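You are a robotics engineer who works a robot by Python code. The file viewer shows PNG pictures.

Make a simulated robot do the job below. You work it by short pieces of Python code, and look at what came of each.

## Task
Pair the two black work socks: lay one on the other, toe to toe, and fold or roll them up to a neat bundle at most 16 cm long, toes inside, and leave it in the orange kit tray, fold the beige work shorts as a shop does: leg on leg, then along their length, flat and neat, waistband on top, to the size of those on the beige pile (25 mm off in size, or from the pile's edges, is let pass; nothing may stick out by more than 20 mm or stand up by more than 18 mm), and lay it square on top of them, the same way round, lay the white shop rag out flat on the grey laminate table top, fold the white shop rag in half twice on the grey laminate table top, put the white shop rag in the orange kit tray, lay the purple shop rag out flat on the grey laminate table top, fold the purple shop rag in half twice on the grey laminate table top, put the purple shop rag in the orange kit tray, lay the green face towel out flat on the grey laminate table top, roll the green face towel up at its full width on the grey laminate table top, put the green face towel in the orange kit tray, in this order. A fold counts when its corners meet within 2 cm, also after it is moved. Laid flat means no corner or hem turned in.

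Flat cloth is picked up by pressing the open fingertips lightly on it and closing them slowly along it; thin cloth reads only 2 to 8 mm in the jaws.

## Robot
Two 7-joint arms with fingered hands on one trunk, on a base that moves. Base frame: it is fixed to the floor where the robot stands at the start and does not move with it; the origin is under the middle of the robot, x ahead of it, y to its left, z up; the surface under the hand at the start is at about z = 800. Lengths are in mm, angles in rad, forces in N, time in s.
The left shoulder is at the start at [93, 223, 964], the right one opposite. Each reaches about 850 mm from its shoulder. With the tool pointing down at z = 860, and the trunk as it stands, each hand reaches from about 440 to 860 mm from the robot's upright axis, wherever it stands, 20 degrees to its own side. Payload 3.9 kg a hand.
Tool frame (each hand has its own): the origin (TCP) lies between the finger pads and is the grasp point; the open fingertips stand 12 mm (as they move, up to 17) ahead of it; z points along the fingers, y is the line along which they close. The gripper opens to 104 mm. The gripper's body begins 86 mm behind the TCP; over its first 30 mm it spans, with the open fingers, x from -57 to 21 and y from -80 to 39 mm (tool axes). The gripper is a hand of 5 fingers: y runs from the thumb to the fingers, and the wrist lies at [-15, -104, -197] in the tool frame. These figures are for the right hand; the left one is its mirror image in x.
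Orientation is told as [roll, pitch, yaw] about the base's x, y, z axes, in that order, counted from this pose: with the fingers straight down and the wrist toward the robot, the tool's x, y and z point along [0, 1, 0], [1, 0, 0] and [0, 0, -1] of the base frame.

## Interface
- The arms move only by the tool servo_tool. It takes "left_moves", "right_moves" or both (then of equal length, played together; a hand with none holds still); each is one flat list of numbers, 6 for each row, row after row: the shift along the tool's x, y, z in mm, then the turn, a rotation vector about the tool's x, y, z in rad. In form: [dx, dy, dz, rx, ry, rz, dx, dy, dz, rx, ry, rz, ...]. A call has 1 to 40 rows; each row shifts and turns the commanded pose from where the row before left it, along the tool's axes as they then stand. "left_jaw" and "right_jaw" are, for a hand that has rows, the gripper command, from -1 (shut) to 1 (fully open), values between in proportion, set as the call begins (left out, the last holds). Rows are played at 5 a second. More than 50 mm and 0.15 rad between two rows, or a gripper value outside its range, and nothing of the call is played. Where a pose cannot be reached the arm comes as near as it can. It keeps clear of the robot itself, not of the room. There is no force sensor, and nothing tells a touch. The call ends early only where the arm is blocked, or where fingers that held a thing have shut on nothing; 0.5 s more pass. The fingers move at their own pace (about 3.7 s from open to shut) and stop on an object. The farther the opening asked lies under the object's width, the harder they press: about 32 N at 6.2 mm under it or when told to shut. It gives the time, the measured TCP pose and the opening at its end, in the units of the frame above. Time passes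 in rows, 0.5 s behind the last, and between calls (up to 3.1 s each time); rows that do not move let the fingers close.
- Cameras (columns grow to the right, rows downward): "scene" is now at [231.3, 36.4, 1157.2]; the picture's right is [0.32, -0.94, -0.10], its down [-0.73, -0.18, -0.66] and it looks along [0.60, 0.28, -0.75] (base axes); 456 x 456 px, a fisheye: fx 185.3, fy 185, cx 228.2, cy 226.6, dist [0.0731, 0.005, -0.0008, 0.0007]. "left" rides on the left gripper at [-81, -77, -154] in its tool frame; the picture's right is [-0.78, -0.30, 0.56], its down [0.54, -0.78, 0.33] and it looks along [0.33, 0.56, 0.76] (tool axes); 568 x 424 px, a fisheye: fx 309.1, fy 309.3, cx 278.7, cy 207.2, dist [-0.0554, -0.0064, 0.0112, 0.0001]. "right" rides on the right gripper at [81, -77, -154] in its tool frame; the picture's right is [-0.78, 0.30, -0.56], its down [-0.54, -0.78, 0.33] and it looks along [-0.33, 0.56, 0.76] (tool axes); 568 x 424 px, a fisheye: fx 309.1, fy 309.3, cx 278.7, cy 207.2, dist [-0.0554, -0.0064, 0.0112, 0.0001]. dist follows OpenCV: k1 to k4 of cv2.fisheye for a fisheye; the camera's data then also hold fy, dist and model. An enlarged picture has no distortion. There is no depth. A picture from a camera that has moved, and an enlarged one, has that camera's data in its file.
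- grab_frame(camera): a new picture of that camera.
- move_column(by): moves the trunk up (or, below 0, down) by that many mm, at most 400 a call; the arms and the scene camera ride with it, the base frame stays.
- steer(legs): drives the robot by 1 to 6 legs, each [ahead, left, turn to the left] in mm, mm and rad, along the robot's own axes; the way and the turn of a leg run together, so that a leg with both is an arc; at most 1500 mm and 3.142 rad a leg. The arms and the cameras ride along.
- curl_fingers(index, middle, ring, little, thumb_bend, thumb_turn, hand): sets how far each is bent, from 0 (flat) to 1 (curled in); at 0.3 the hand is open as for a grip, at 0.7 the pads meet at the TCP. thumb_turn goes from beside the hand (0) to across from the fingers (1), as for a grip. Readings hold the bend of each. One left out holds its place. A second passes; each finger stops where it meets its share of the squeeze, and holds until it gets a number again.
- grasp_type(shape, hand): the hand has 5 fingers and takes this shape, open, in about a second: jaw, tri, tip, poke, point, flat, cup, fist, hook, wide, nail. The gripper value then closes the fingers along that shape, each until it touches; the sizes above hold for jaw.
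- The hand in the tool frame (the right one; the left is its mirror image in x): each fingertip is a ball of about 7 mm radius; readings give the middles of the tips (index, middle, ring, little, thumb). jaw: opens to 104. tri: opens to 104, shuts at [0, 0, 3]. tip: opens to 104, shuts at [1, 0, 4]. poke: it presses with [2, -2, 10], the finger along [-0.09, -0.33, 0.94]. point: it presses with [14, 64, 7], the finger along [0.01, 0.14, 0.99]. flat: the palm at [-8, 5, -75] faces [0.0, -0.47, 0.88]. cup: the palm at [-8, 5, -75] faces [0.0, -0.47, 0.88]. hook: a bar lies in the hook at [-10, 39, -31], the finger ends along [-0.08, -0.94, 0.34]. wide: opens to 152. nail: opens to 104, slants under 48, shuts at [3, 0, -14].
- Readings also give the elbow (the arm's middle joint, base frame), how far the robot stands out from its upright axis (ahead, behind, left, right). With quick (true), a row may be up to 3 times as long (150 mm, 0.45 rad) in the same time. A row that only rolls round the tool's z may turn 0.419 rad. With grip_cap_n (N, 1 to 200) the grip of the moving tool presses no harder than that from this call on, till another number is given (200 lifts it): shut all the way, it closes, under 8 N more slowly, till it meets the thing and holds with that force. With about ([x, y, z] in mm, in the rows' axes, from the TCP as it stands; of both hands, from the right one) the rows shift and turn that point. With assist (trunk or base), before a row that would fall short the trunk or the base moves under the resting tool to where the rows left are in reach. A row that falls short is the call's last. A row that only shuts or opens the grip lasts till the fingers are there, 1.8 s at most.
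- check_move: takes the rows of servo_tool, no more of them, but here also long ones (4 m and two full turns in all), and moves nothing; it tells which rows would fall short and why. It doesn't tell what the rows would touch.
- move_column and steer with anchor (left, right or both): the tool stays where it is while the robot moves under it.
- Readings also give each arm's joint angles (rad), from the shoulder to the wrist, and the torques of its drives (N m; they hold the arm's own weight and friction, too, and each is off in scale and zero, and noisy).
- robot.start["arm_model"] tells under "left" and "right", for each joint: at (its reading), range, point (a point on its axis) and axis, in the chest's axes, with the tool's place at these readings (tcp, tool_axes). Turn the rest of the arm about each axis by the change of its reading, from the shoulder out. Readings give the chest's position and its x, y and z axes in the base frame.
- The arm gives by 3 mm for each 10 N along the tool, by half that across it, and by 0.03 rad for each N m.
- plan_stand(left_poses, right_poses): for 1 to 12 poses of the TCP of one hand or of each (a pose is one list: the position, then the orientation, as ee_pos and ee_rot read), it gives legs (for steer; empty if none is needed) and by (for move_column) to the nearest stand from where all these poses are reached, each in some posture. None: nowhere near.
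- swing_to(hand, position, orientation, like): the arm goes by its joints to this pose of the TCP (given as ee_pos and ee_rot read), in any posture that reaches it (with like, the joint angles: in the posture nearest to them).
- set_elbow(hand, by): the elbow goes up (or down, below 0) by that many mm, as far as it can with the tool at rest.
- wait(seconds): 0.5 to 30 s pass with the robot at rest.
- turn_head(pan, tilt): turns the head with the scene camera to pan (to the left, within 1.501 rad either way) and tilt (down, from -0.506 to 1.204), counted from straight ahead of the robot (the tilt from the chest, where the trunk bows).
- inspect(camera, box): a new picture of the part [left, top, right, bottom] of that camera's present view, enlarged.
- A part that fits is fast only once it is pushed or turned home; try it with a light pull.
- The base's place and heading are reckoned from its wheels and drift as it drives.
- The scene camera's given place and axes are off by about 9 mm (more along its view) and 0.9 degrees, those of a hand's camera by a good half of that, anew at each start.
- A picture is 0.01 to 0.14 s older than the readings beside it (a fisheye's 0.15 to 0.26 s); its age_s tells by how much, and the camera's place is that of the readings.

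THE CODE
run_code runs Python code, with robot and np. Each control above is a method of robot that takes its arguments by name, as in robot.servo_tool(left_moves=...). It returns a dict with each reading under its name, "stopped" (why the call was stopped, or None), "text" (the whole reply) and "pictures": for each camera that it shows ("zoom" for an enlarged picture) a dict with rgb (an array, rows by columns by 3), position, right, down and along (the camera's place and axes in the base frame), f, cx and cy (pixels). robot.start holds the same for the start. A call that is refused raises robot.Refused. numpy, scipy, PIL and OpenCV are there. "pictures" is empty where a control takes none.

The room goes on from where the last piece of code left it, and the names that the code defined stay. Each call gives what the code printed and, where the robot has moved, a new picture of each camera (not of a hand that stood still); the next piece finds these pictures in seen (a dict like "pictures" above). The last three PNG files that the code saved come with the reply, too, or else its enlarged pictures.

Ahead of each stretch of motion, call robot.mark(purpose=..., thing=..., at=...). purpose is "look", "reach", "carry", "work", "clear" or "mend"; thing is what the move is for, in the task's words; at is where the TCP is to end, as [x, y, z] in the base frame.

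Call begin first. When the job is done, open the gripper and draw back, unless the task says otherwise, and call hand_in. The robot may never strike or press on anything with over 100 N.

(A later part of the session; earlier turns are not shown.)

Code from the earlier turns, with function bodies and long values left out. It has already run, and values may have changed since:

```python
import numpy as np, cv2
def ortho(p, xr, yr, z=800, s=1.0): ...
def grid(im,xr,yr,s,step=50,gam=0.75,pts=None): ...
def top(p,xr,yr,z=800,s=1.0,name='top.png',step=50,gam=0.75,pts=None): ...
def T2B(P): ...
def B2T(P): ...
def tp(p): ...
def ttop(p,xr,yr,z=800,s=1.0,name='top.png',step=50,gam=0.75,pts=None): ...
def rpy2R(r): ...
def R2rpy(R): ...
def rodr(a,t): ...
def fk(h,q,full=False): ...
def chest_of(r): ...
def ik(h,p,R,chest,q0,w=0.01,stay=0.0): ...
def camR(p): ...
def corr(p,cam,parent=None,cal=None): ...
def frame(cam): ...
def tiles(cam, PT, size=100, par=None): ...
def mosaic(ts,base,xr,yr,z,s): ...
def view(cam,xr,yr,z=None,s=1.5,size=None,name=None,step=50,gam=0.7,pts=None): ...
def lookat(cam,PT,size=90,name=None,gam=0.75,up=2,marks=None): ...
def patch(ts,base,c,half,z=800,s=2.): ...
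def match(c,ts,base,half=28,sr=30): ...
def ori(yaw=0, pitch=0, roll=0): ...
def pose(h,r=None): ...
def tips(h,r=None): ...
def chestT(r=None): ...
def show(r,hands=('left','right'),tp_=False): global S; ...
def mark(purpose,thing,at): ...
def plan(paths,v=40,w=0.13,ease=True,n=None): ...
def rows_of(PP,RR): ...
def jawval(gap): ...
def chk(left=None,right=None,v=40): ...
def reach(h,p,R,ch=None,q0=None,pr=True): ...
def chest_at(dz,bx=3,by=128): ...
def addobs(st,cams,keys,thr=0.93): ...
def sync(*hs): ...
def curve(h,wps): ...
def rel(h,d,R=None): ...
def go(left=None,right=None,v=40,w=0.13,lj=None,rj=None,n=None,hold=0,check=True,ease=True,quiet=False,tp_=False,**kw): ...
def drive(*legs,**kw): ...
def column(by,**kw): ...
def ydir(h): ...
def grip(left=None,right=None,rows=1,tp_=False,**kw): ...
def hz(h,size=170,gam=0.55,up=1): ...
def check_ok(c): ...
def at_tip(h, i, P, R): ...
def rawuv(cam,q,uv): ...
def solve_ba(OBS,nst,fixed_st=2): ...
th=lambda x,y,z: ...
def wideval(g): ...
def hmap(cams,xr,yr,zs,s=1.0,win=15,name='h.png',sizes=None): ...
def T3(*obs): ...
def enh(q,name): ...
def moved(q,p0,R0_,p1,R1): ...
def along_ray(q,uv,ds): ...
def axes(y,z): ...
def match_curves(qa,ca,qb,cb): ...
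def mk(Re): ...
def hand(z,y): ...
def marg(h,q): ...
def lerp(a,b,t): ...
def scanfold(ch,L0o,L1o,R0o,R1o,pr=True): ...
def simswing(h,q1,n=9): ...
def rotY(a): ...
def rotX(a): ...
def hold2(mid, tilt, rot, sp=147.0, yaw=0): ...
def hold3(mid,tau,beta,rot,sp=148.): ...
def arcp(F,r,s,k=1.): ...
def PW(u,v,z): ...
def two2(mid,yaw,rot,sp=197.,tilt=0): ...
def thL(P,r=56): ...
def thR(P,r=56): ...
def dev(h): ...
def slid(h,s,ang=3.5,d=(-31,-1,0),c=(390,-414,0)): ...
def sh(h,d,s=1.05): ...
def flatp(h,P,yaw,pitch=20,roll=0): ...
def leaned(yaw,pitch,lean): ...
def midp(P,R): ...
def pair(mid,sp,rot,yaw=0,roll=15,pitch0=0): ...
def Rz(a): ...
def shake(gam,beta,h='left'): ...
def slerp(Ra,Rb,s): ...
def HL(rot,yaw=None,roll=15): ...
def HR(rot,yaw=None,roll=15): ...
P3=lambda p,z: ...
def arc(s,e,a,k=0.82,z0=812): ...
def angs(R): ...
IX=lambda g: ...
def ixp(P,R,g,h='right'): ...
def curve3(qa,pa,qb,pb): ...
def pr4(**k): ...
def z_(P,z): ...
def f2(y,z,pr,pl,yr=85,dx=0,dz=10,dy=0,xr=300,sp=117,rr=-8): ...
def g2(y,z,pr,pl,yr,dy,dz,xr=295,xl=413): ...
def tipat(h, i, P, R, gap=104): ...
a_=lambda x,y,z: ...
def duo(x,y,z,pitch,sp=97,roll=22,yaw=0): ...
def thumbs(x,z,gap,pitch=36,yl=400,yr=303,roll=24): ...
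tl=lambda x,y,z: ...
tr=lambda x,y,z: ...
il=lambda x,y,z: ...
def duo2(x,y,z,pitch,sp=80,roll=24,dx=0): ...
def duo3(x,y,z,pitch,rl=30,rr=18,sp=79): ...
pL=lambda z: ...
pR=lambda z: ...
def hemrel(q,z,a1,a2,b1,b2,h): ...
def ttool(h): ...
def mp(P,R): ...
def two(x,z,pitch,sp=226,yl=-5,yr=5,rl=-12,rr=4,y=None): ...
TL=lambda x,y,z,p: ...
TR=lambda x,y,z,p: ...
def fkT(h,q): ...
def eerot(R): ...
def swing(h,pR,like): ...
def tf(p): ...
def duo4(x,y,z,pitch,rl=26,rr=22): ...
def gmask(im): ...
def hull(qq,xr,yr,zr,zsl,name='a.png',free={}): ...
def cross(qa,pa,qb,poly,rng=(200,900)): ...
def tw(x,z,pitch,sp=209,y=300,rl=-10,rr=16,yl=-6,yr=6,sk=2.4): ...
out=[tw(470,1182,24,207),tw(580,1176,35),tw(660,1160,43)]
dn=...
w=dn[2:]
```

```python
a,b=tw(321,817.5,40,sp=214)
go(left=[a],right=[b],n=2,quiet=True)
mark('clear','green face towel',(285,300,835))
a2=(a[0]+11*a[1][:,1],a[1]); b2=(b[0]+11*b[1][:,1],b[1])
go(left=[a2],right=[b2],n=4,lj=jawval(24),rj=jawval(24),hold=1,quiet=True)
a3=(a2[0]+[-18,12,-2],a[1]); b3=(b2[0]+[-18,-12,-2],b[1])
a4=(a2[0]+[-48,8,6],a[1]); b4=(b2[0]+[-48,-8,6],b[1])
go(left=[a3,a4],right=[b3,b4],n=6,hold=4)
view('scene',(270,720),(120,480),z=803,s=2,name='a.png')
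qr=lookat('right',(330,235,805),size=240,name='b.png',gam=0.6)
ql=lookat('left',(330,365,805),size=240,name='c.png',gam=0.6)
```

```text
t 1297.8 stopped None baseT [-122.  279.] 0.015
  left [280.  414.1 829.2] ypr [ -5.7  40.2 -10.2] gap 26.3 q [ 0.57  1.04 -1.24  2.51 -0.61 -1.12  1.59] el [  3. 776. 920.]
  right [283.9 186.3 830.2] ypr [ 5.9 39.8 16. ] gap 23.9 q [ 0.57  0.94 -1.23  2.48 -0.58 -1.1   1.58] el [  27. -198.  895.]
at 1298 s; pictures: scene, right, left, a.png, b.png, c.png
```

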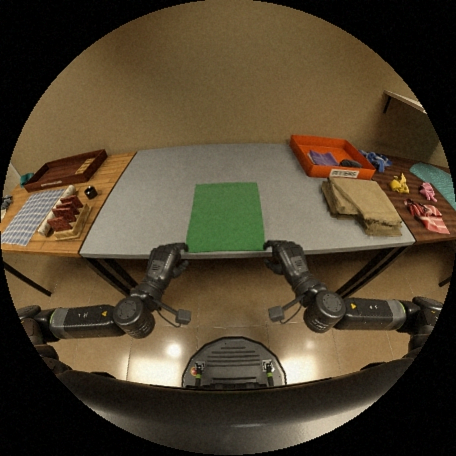

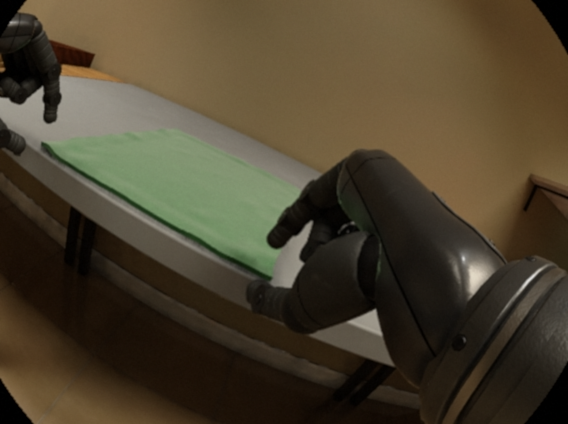

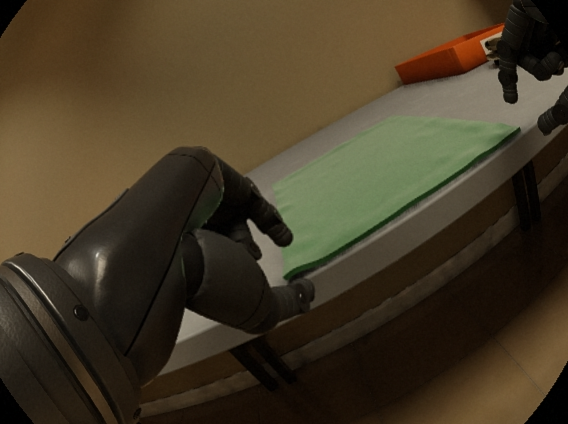

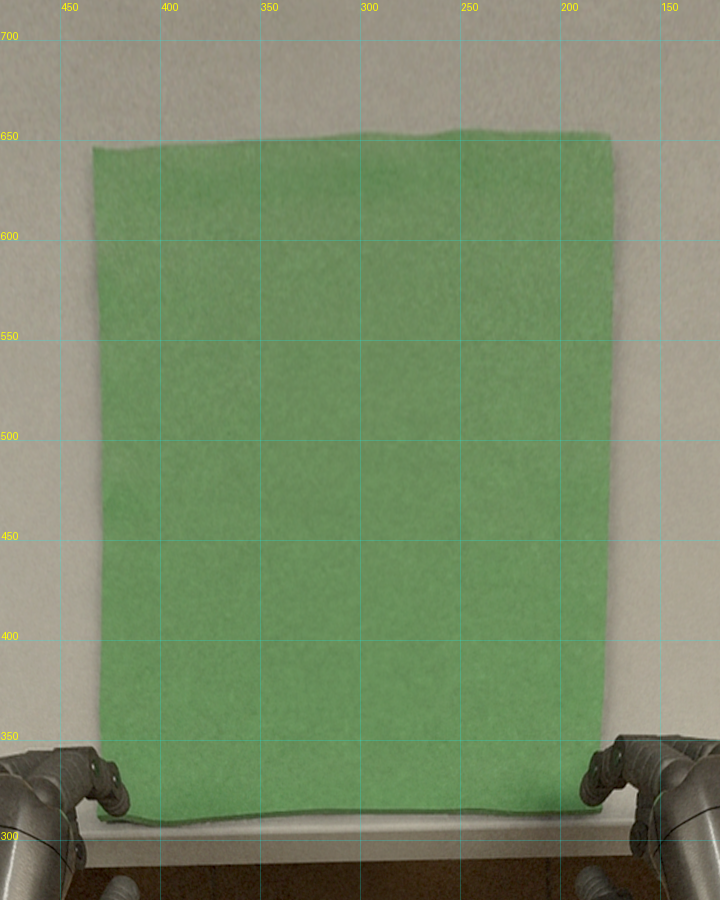

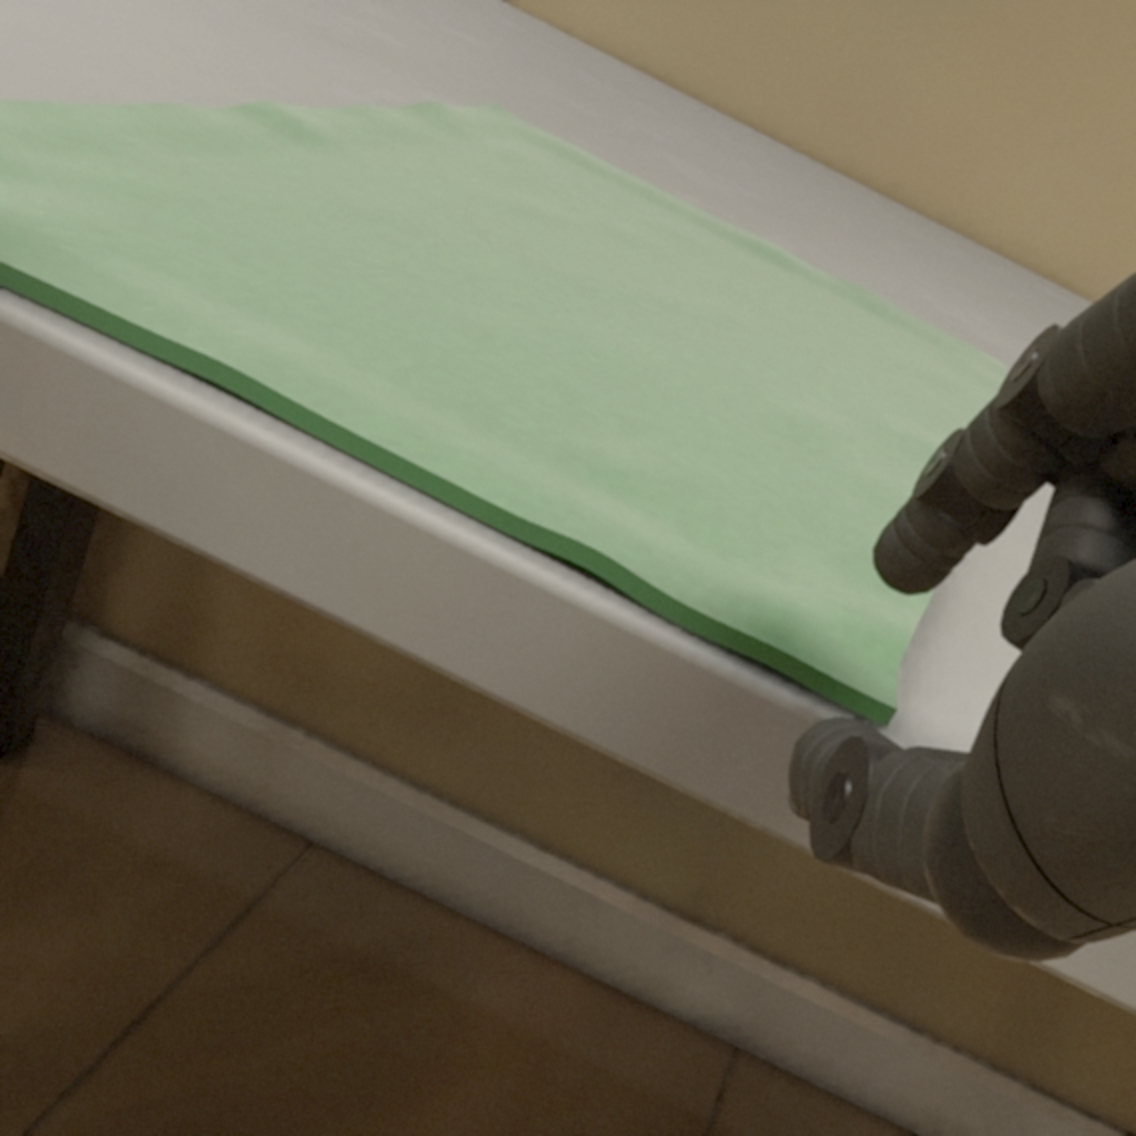

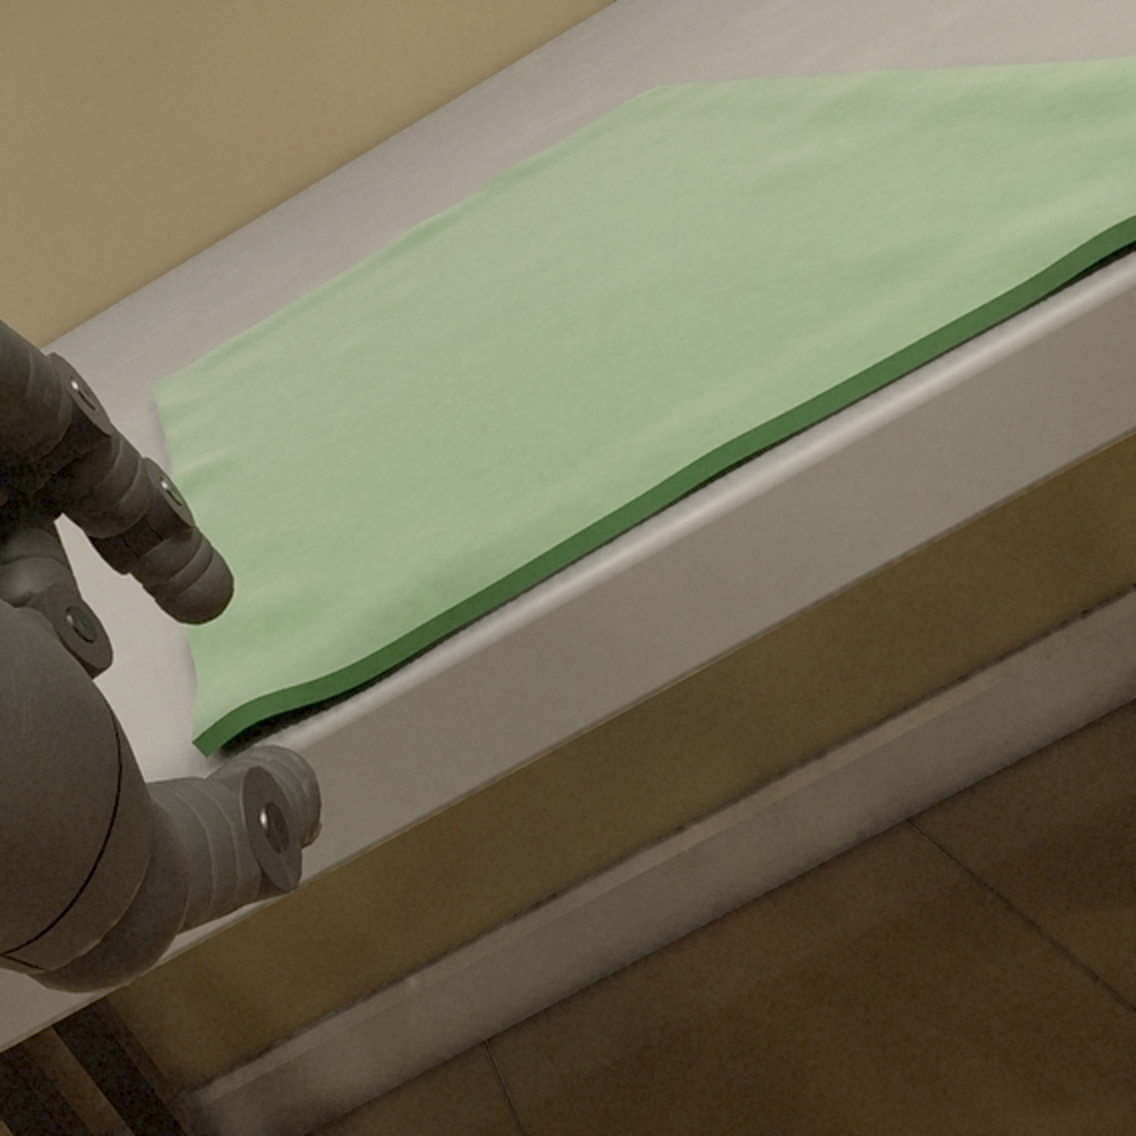

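```python
YM,HS,RO=304.,66.,22.
def HH(i,x,z,gap,pitch,hs=None,ro=None,yaw=0):
    hs=HS if hs is None else hs; ro=RO if ro is None else ro
    sk=hs*0.023
    return (tipat('left',i,(x-sk,YM+hs,z),ori(-yaw,pitch,-ro),gap), tipat('right',i,(x+sk,YM-hs,z),ori(yaw,pitch,ro),gap))
def goH(w,**k): return go(left=[a for a,b in w],right=[b for a,b in w],**k)
def chkH(w): return chk(left=[a for a,b in w],right=[b for a,b in w])['text']
XE=306.
print(ttool('left'),ttool('right'))
for p in (-20,-30,-40,-50,-60):
    print(p,chkH([HH(4,XE-10,800,40,36),HH(4,XE-20,830,0,10),HH(4,XE+10,830,0,p)])[:260].replace('\n',' '))
print(robot.start['arm_model']['left'])
```

```text
[[  0.1  18.7   4.3]
 [  1.4 -20.4   2.8]] [[ -0.1  19.6   4.5]
 [  0.1 -20.5   2.7]]
-20 every row is in reach left fingertips at the last pose, as now bent (base frame): [[192.0, 463.0, 820.0], [176.0, 485.0, 870.0], [168.0, 502.0, 872.0], [163.0, 514.0, 874.0], [157.0, 451.0, 834.0]] right fingertips at the last pose, as now bent (base frame): [
-30 every row is in reach left fingertips at the last pose, as now bent (base frame): [[190.0, 462.0, 816.0], [183.0, 488.0, 866.0], [174.0, 505.0, 868.0], [170.0, 517.0, 871.0], [158.0, 451.0, 836.0]] right fingertips at the last pose, as now bent (base frame): [
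-40 every row is in reach left fingertips at the last pose, as now bent (base frame): [[187.0, 461.0, 813.0], [188.0, 490.0, 861.0], [180.0, 507.0, 864.0], [176.0, 519.0, 867.0], [159.0, 451.0, 838.0]] right fingertips at the last pose, as now bent (base frame): [
-50 every row is in reach left fingertips at the last pose, as now bent (base frame): [[184.0, 460.0, 810.0], [193.0, 491.0, 856.0], [186.0, 509.0, 859.0], [182.0, 521.0, 861.0], [161.0, 452.0, 840.0]] right fingertips at the last pose, as now bent (base frame): [
-60 every row is in reach left fingertips at the last pose, as now bent (base frame): [[180.0, 459.0, 807.0], [196.0, 493.0, 849.0], [189.0, 510.0, 852.0], [186.0, 523.0, 854.0], [163.0, 453.0, 841.0]] right fingertips at the last pose, as now bent (base frame): [
{'at': [0.88122, 1.86628, 0.3838, 2.04727, 1.98182, -1.70606, 0.5702], 'range': [[-1.15192, 2.96706], [-0.40143, 2.56563], [-2.56563, 2.56563], [0.03491, 2.51327], [-2.86234, 2.86234], [-2.00713, 2.00713], [-3.00197, 3.00197]], 'point': [[38.6, 151.5, 0.7], [38.5, 221.0, 0.8], [16.4, 314.9, 19.2], [-29.1, 532.0, 80.9], [6.7, 496.0, 165.7], [85.0, 385.6, 320.5], [129.5, 385.7, 288.2]], 'axis': [[0.0006, -1.0, -0.0021], [0.6353, -0.0012, 0.7723], [0.2255, -0.9562, -0.1869], [0.9228, 0.2711, -0.2738], [-0.381, 0.5369, -0.7527], [-0.3163, -0.8407, -0.4396], [-0.8095, -0.0024, 0.5872]], 'slides': [False, False, False, False, False, False, False], 'tcp': [242.7, 371.2, 162.5], 'tool_axes': [[-0.0007, 1.0, 0.0031], [0.9561, -0.0002, 0.2931], [0.2931, 0.0032, -0.9561]]}
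at 1298 s; pictures: scene
```

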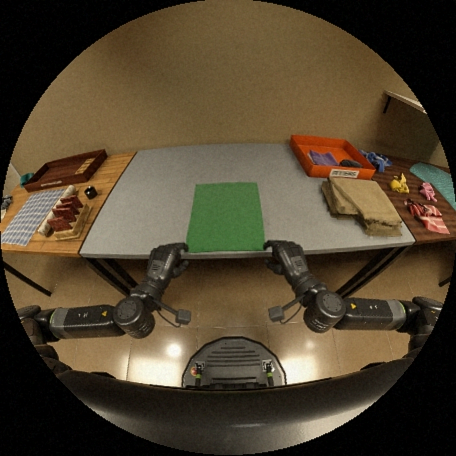

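```python
robot.wait(seconds=1.5)
w1=[HH(0,XE+14,842,40,35,hs=88,ro=17),HH(0,XE+28,822,40,33),HH(0,XE+29,808.8,40,33)]
w2=[HH(0,XE+11,808.8,40,33)]
print(chkH(w1+w2)[:60])
mark('reach','green face towel',(XE+10,YM,800))
goH(w1,lj=jawval(40),rj=jawval(40),n=9,hold=1,quiet=True,grip_cap_n=200)
mark('work','green face towel',(XE-8,YM,800))
goH(w2,n=5,hold=2)
print(tips('left')[[0,4]],tips('right')[[0,4]])
view('scene',(260,420),(150,460),z=802,s=3,name='a.png')
qr=lookat('right',(305,245,803),size=160,name='b.png',gam=0.6)
ql=lookat('left',(302,365,803),size=160,name='c.png',gam=0.6)
```

```text
every row is in reach
left fingertips at the last pose, as n
t 1303.6 stopped None baseT [-122.  278.] 0.015
  left [291.1 374.6 797.3] ypr [ -0.   33.4 -21.8] gap 40.7 q [ 0.57  0.92 -1.22  2.4  -0.49 -1.04  1.67] el [ 18. 751. 891.]
  right [294.7 234.6 797.4] ypr [-0.3 33.3 22.4] gap 39.9 q [ 0.56  0.73 -1.23  2.35 -0.51 -1.17  1.58] el [  46. -148.  850.]
[[315.61 373.41 809.16]
 [269.34 374.38 779.6 ]] [[320.04 236.96 808.56]
 [272.57 235.3  780.08]]
at 1304 s; pictures: scene, right, left, a.png, b.png, c.png
```

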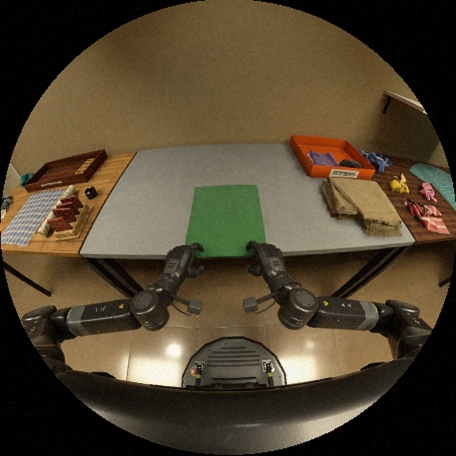

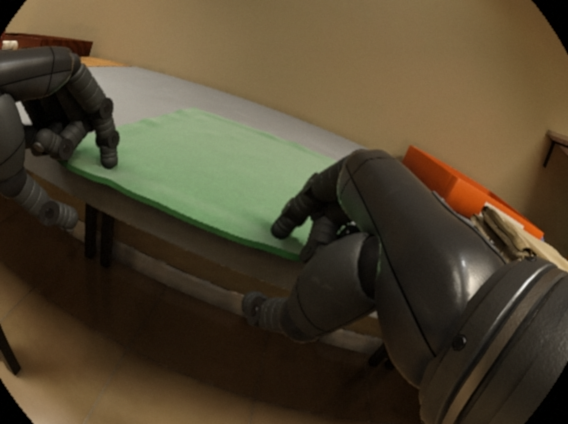

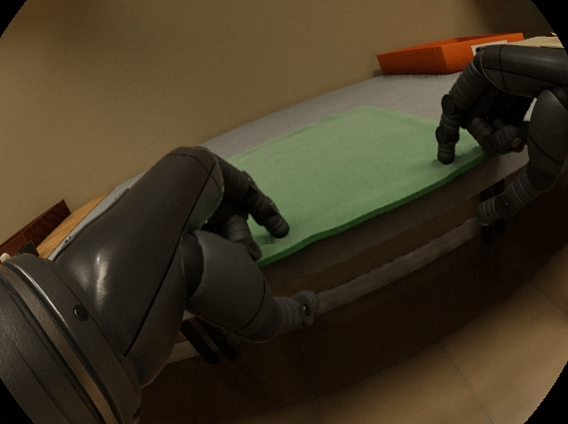

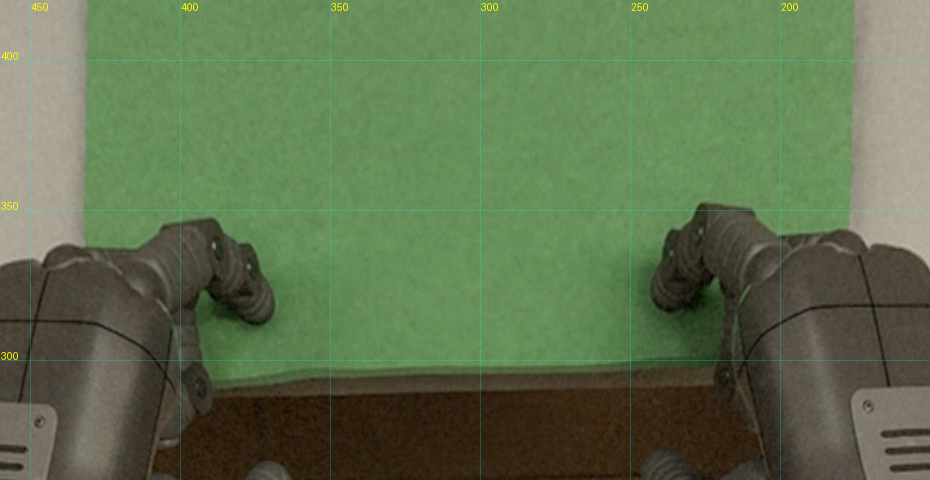

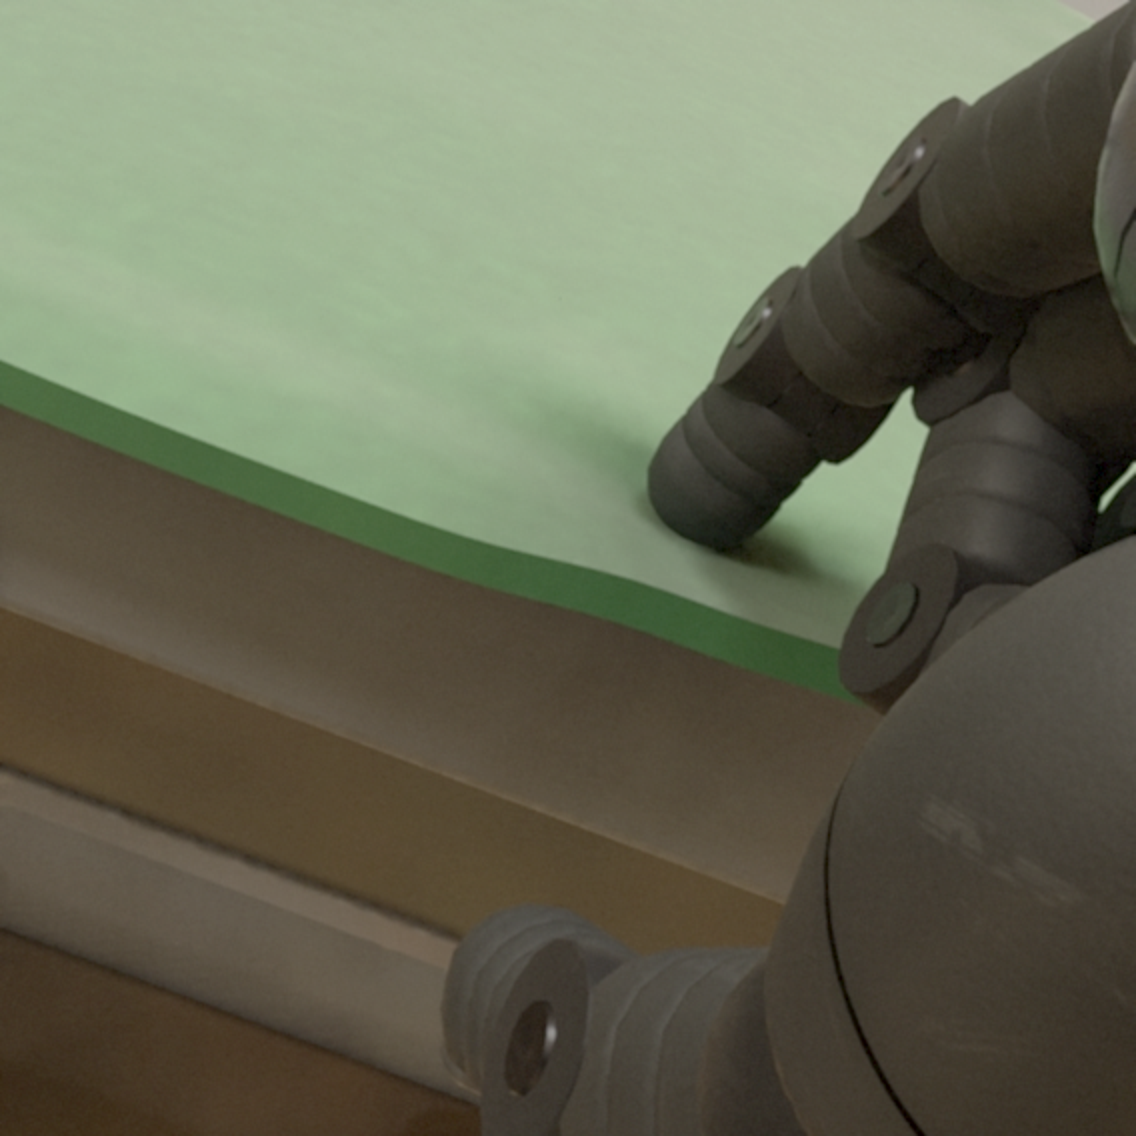

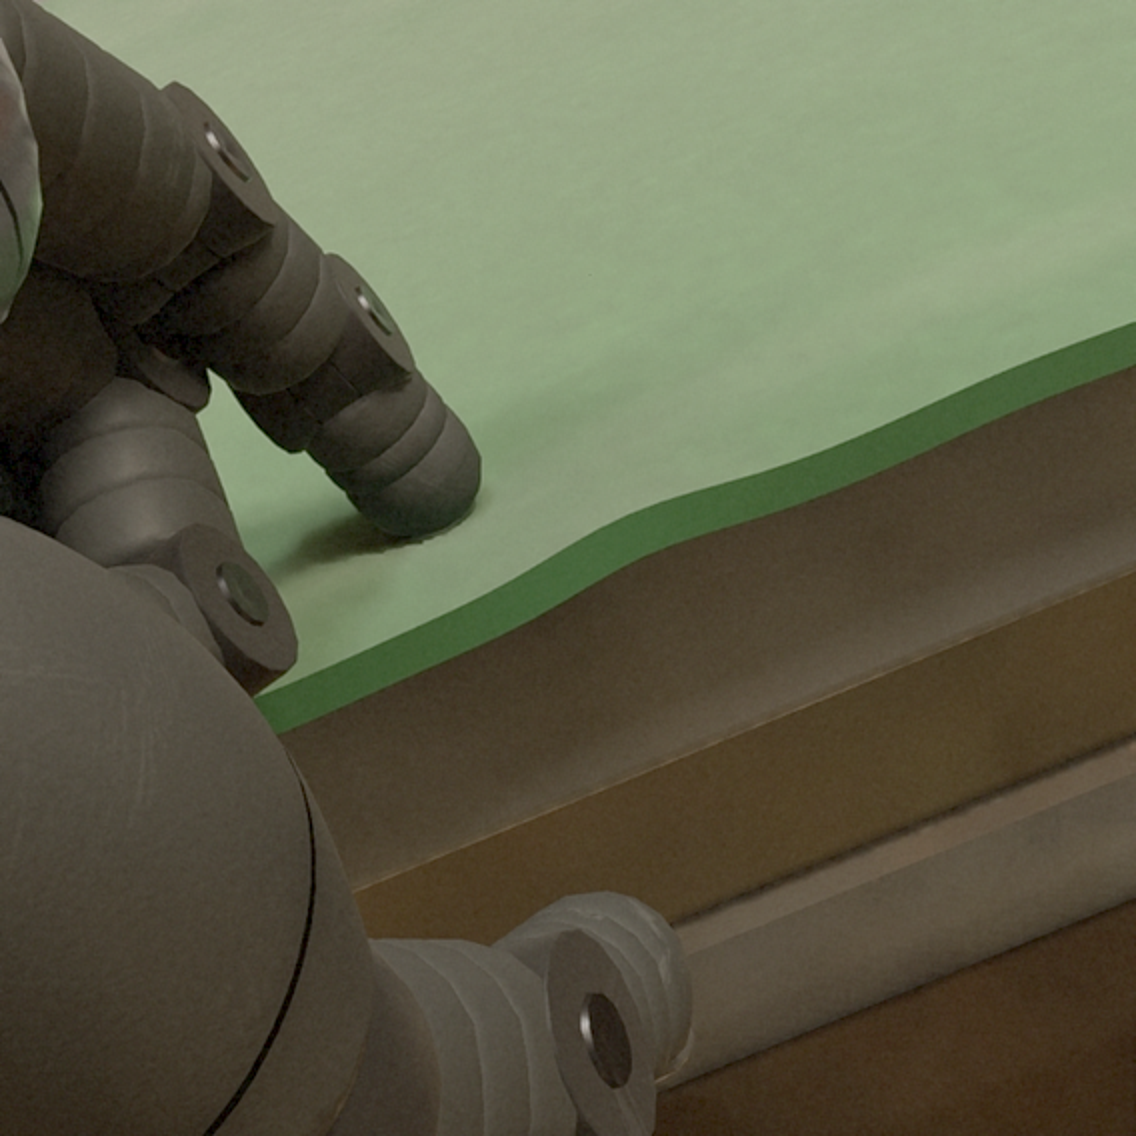

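```python
w=[HH(4,XE-24,785,40,35),HH(4,XE-10.5,789,40,36),HH(4,XE-10,801,40,36)]
mark('reach','green face towel',(XE+8,YM,818))
goH(w,n=6,quiet=True)
goH([HH(4,XE-5,808.5,32,36),HH(4,XE+3,811,20,36)],n=5,lj=jawval(20),rj=jawval(20),hold=2)
print(tips('left')[[0,4]],tips('right')[[0,4]])
view('scene',(260,420),(150,460),z=815,s=3,name='a.png')
qr=lookat('right',(310,245,815),size=160,name='b.png',gam=0.6)
ql=lookat('left',(307,365,815),size=160,name='c.png',gam=0.6)
```

```text
t 1307.3 stopped None baseT [-122.  279.] 0.015
  left [319.2 371.4 823.2] ypr [ -0.   36.1 -21.8] gap 20.4 q [ 0.64  0.89 -1.18  2.38 -0.43 -1.04  1.62] el [ 34. 746. 892.]
  right [323.1 237.5 822.8] ypr [-0.4 35.8 22.4] gap 19.7 q [ 0.65  0.7  -1.19  2.34 -0.44 -1.16  1.54] el [  68. -142.  856.]
[[334.65 368.96 830.5 ]
 [307.16 369.89 810.67]] [[337.79 239.83 829.67]
 [310.03 237.97 809.67]]
at 1307 s; pictures: scene, right, left, a.png, b.png, c.png
```

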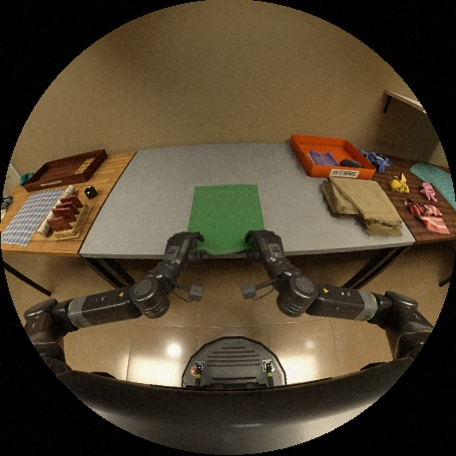

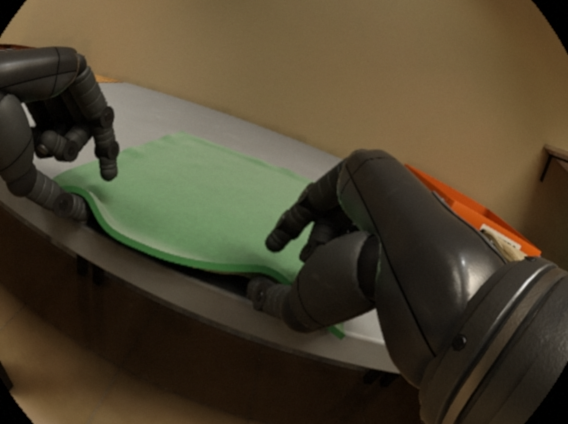

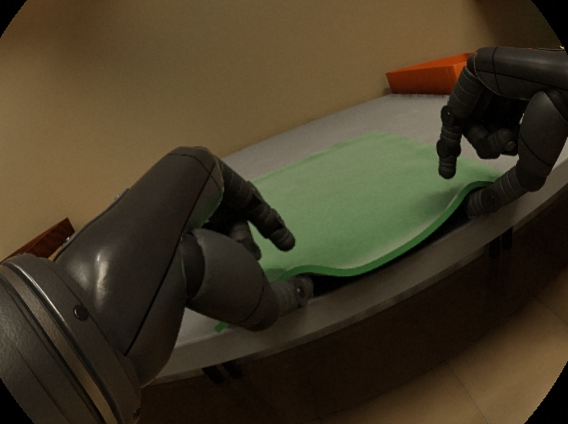

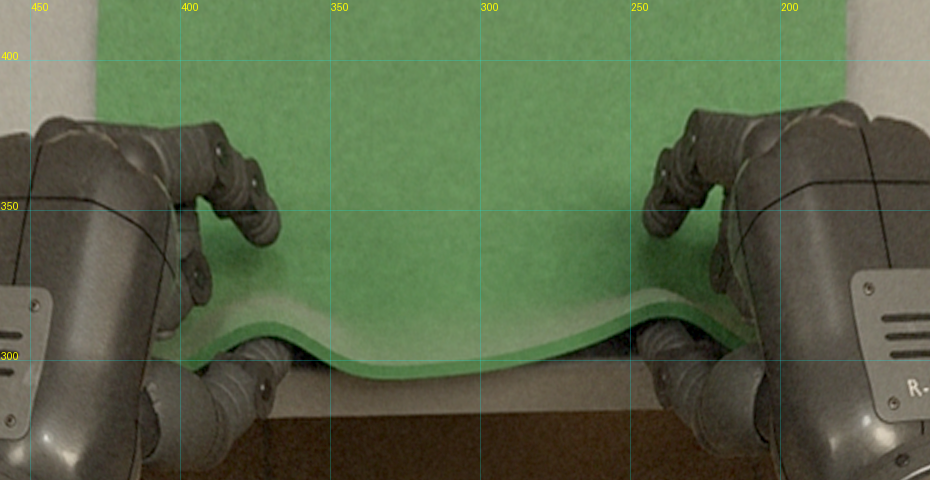

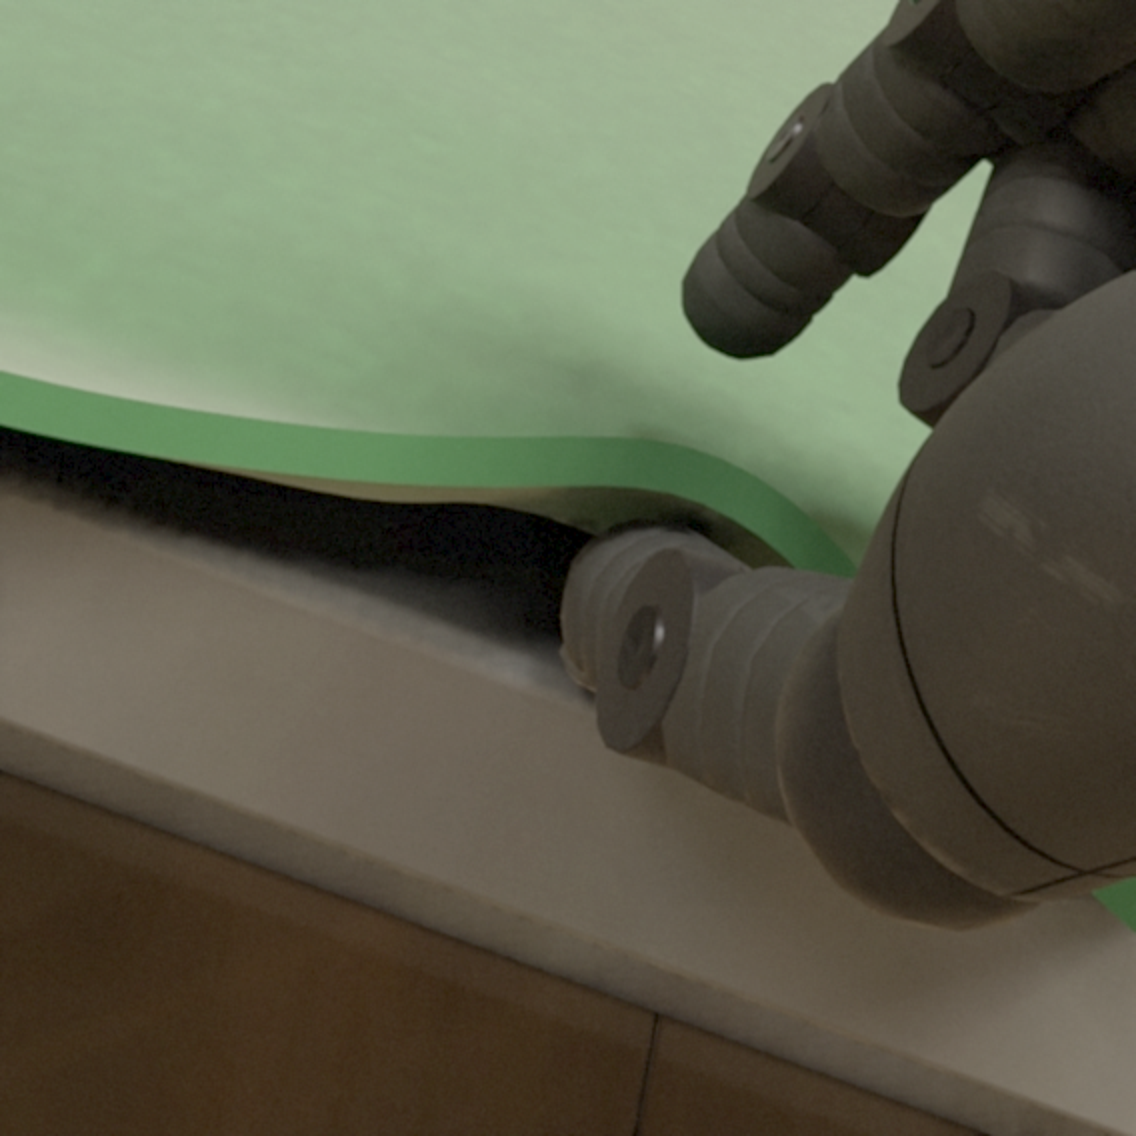

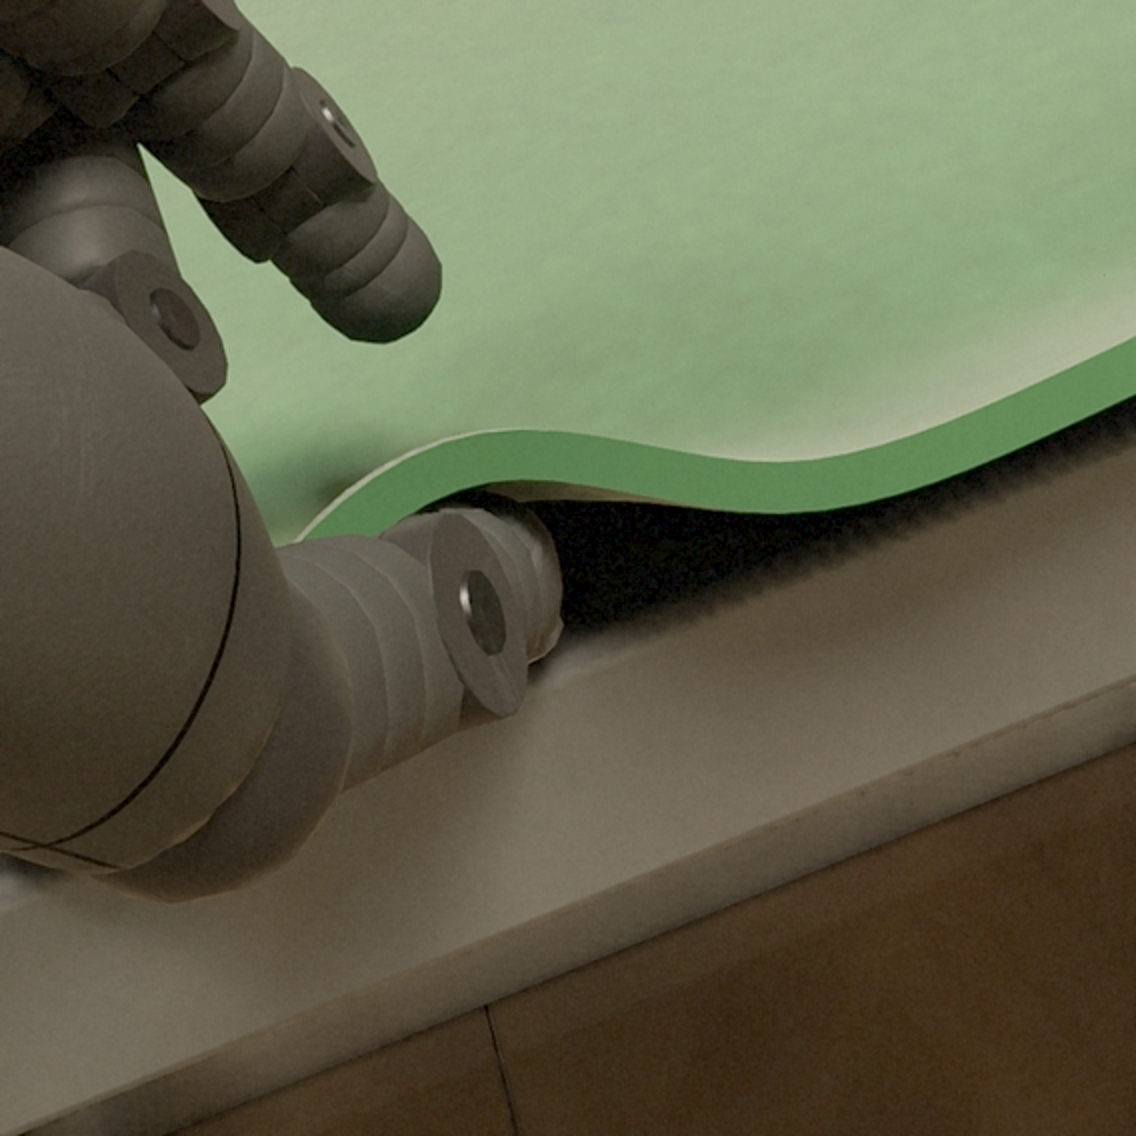

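```python
goH([HH(4,XE+6,811.5,0,26)],n=4,lj=-1,rj=-1,hold=5,grip_cap_n=9)
print(tips('left')[[0,4]],tips('right')[[0,4]])
view('scene',(260,420),(150,460),z=820,s=3,name='a.png')
qr=lookat('right',(315,245,815),size=160,name='b.png',gam=0.6)
ql=lookat('left',(312,365,815),size=160,name='c.png',gam=0.6)
```

```text
t 1309.7 stopped None baseT [-122.  279.] 0.015
  left [315.5 371.9 817.1] ypr [  0.2  26.3 -22.2] gap 0.0 q [ 0.74  0.9  -1.18  2.39 -0.14 -1.1   1.57] el [ 52. 747. 906.]
  right [318.5 238.1 816.9] ypr [-0.3 26.2 22.2] gap 0.0 q [ 0.72  0.7  -1.17  2.35 -0.18 -1.25  1.5 ] el [  84. -139.  866.]
[[322.55 369.46 815.55]
 [308.83 370.7  808.78]] [[328.24 241.55 816.26]
 [312.62 239.54 810.16]]
at 1310 s; pictures: scene, right, left, a.png, b.png, c.png
```

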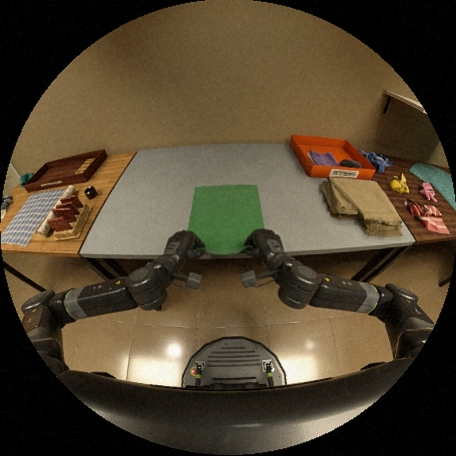

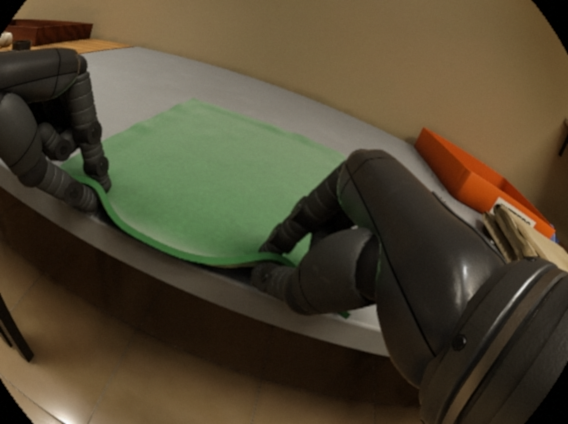

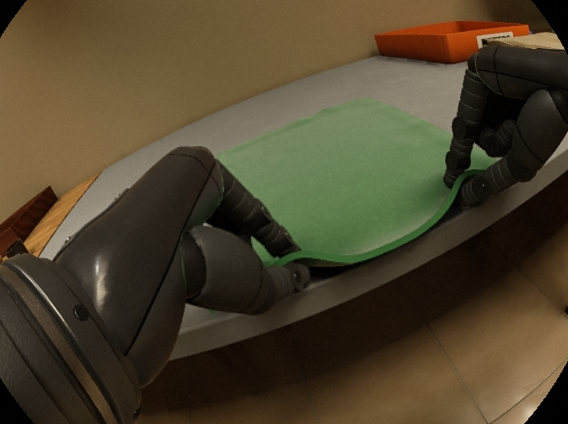

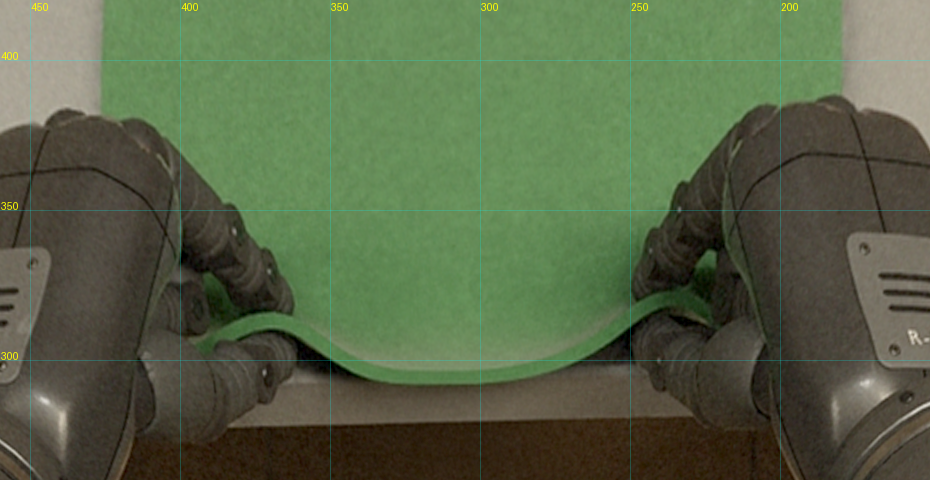

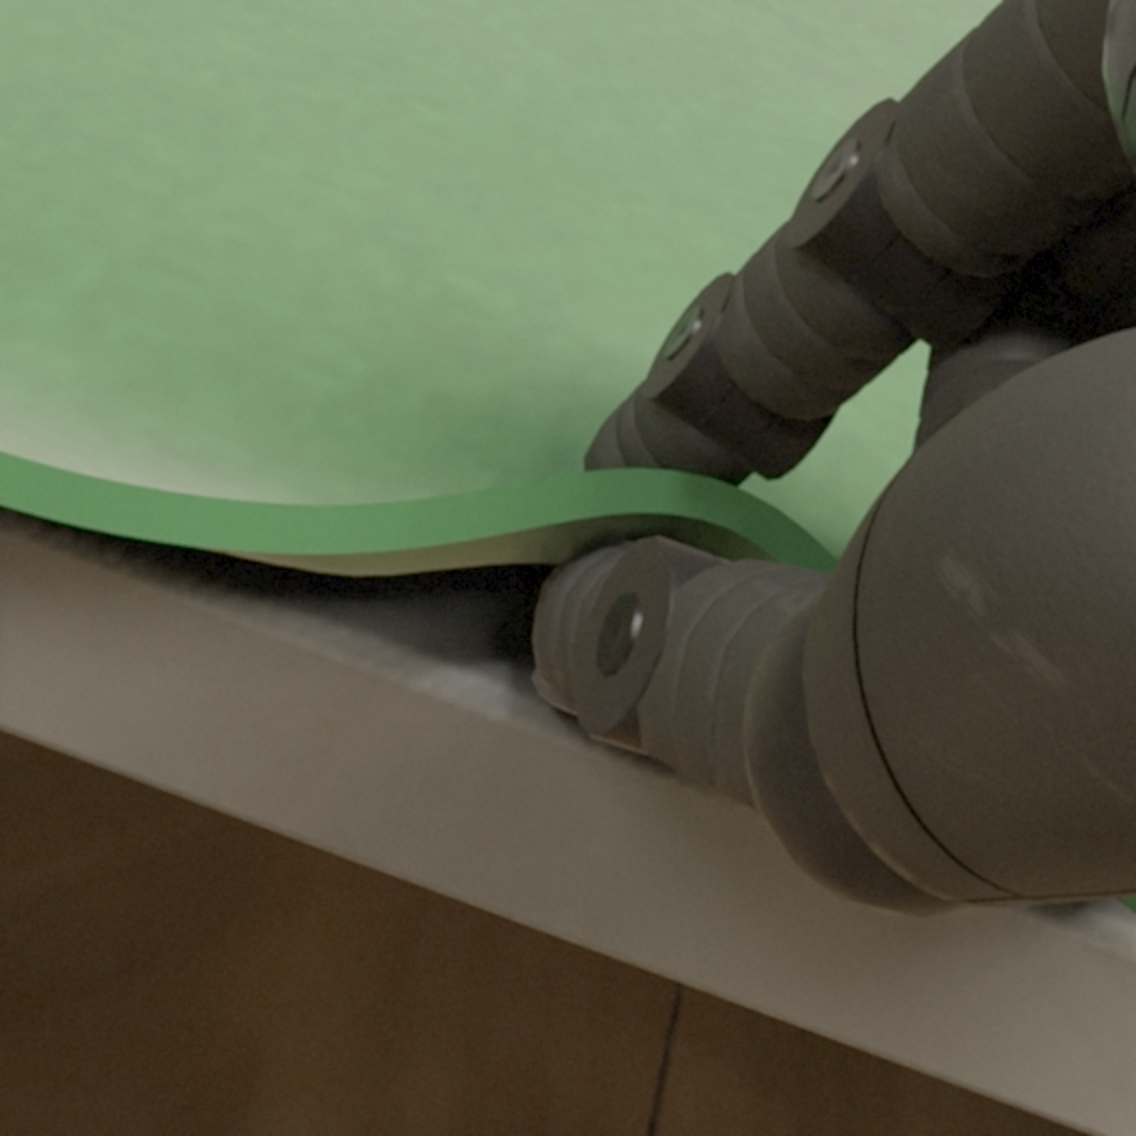

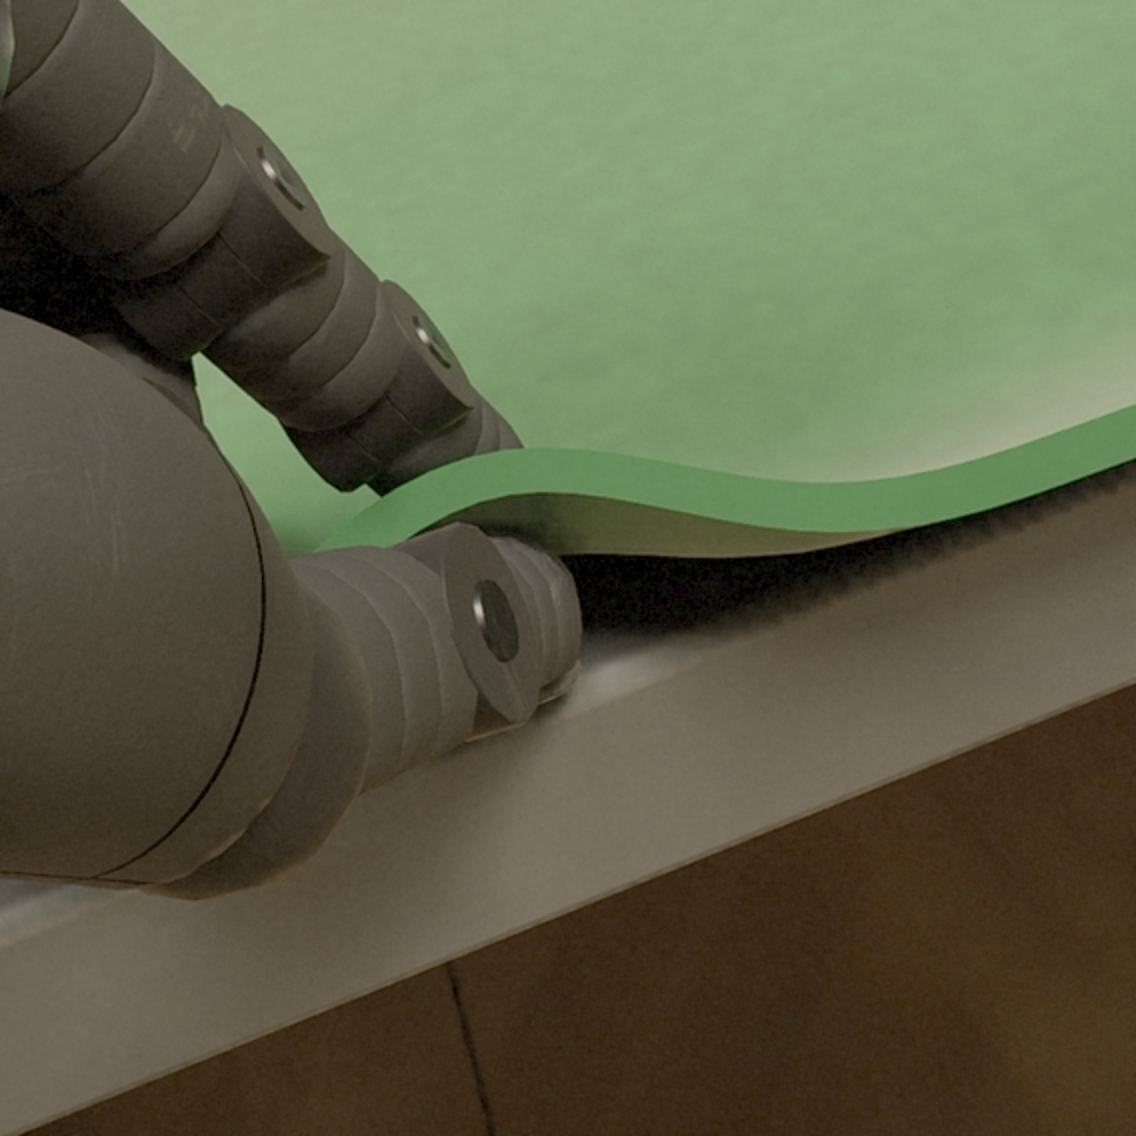

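```python
def HP(x,z,pitch,hs,ro=None,yaw=0):
    ro=RO if ro is None else ro; sk=hs*0.023; t=np.array([0,0,3.5])
    Rl=ori(-yaw,pitch,-ro); Rr=ori(yaw,pitch,ro)
    return (np.array([x-sk,YM+hs,z])-Rl@t,Rl),(np.array([x+sk,YM-hs,z])-Rr@t,Rr)
w=[HP(317,836,14,68),HP(327,856,-4,70),HP(350,860,-20,70.5),HP(374,846,-34,70.5)]
print(chkH(w)[:60])
mark('work','green face towel',(374,YM,846))
goH(w,n=14,hold=3)
view('scene',(280,440),(150,460),z=825,s=3,name='a.png')
qr=lookat('right',(350,245,825),size=240,name='b.png',gam=0.6)
ql=lookat('left',(350,365,825),size=240,name='c.png',gam=0.6)
```

```text
every row is in reach
left fingertips at the last pose, as n
t 1313.9 stopped None baseT [-122.  279.] 0.015
  left [374.4 375.9 848.5] ypr [ -0.2 -33.9 -22.3] gap 0.0 q [ 1.29  0.6  -1.04  1.62  1.36 -1.56  1.11] el [182. 675. 977.]
  right [377.2 232.4 848. ] ypr [  0.2 -34.   22.4] gap 0.0 q [ 1.18  0.44 -0.87  1.61  1.19 -1.69  1.16] el [200. -67. 940.]
at 1314 s; pictures: scene, right, left, a.png, b.png, c.png
```

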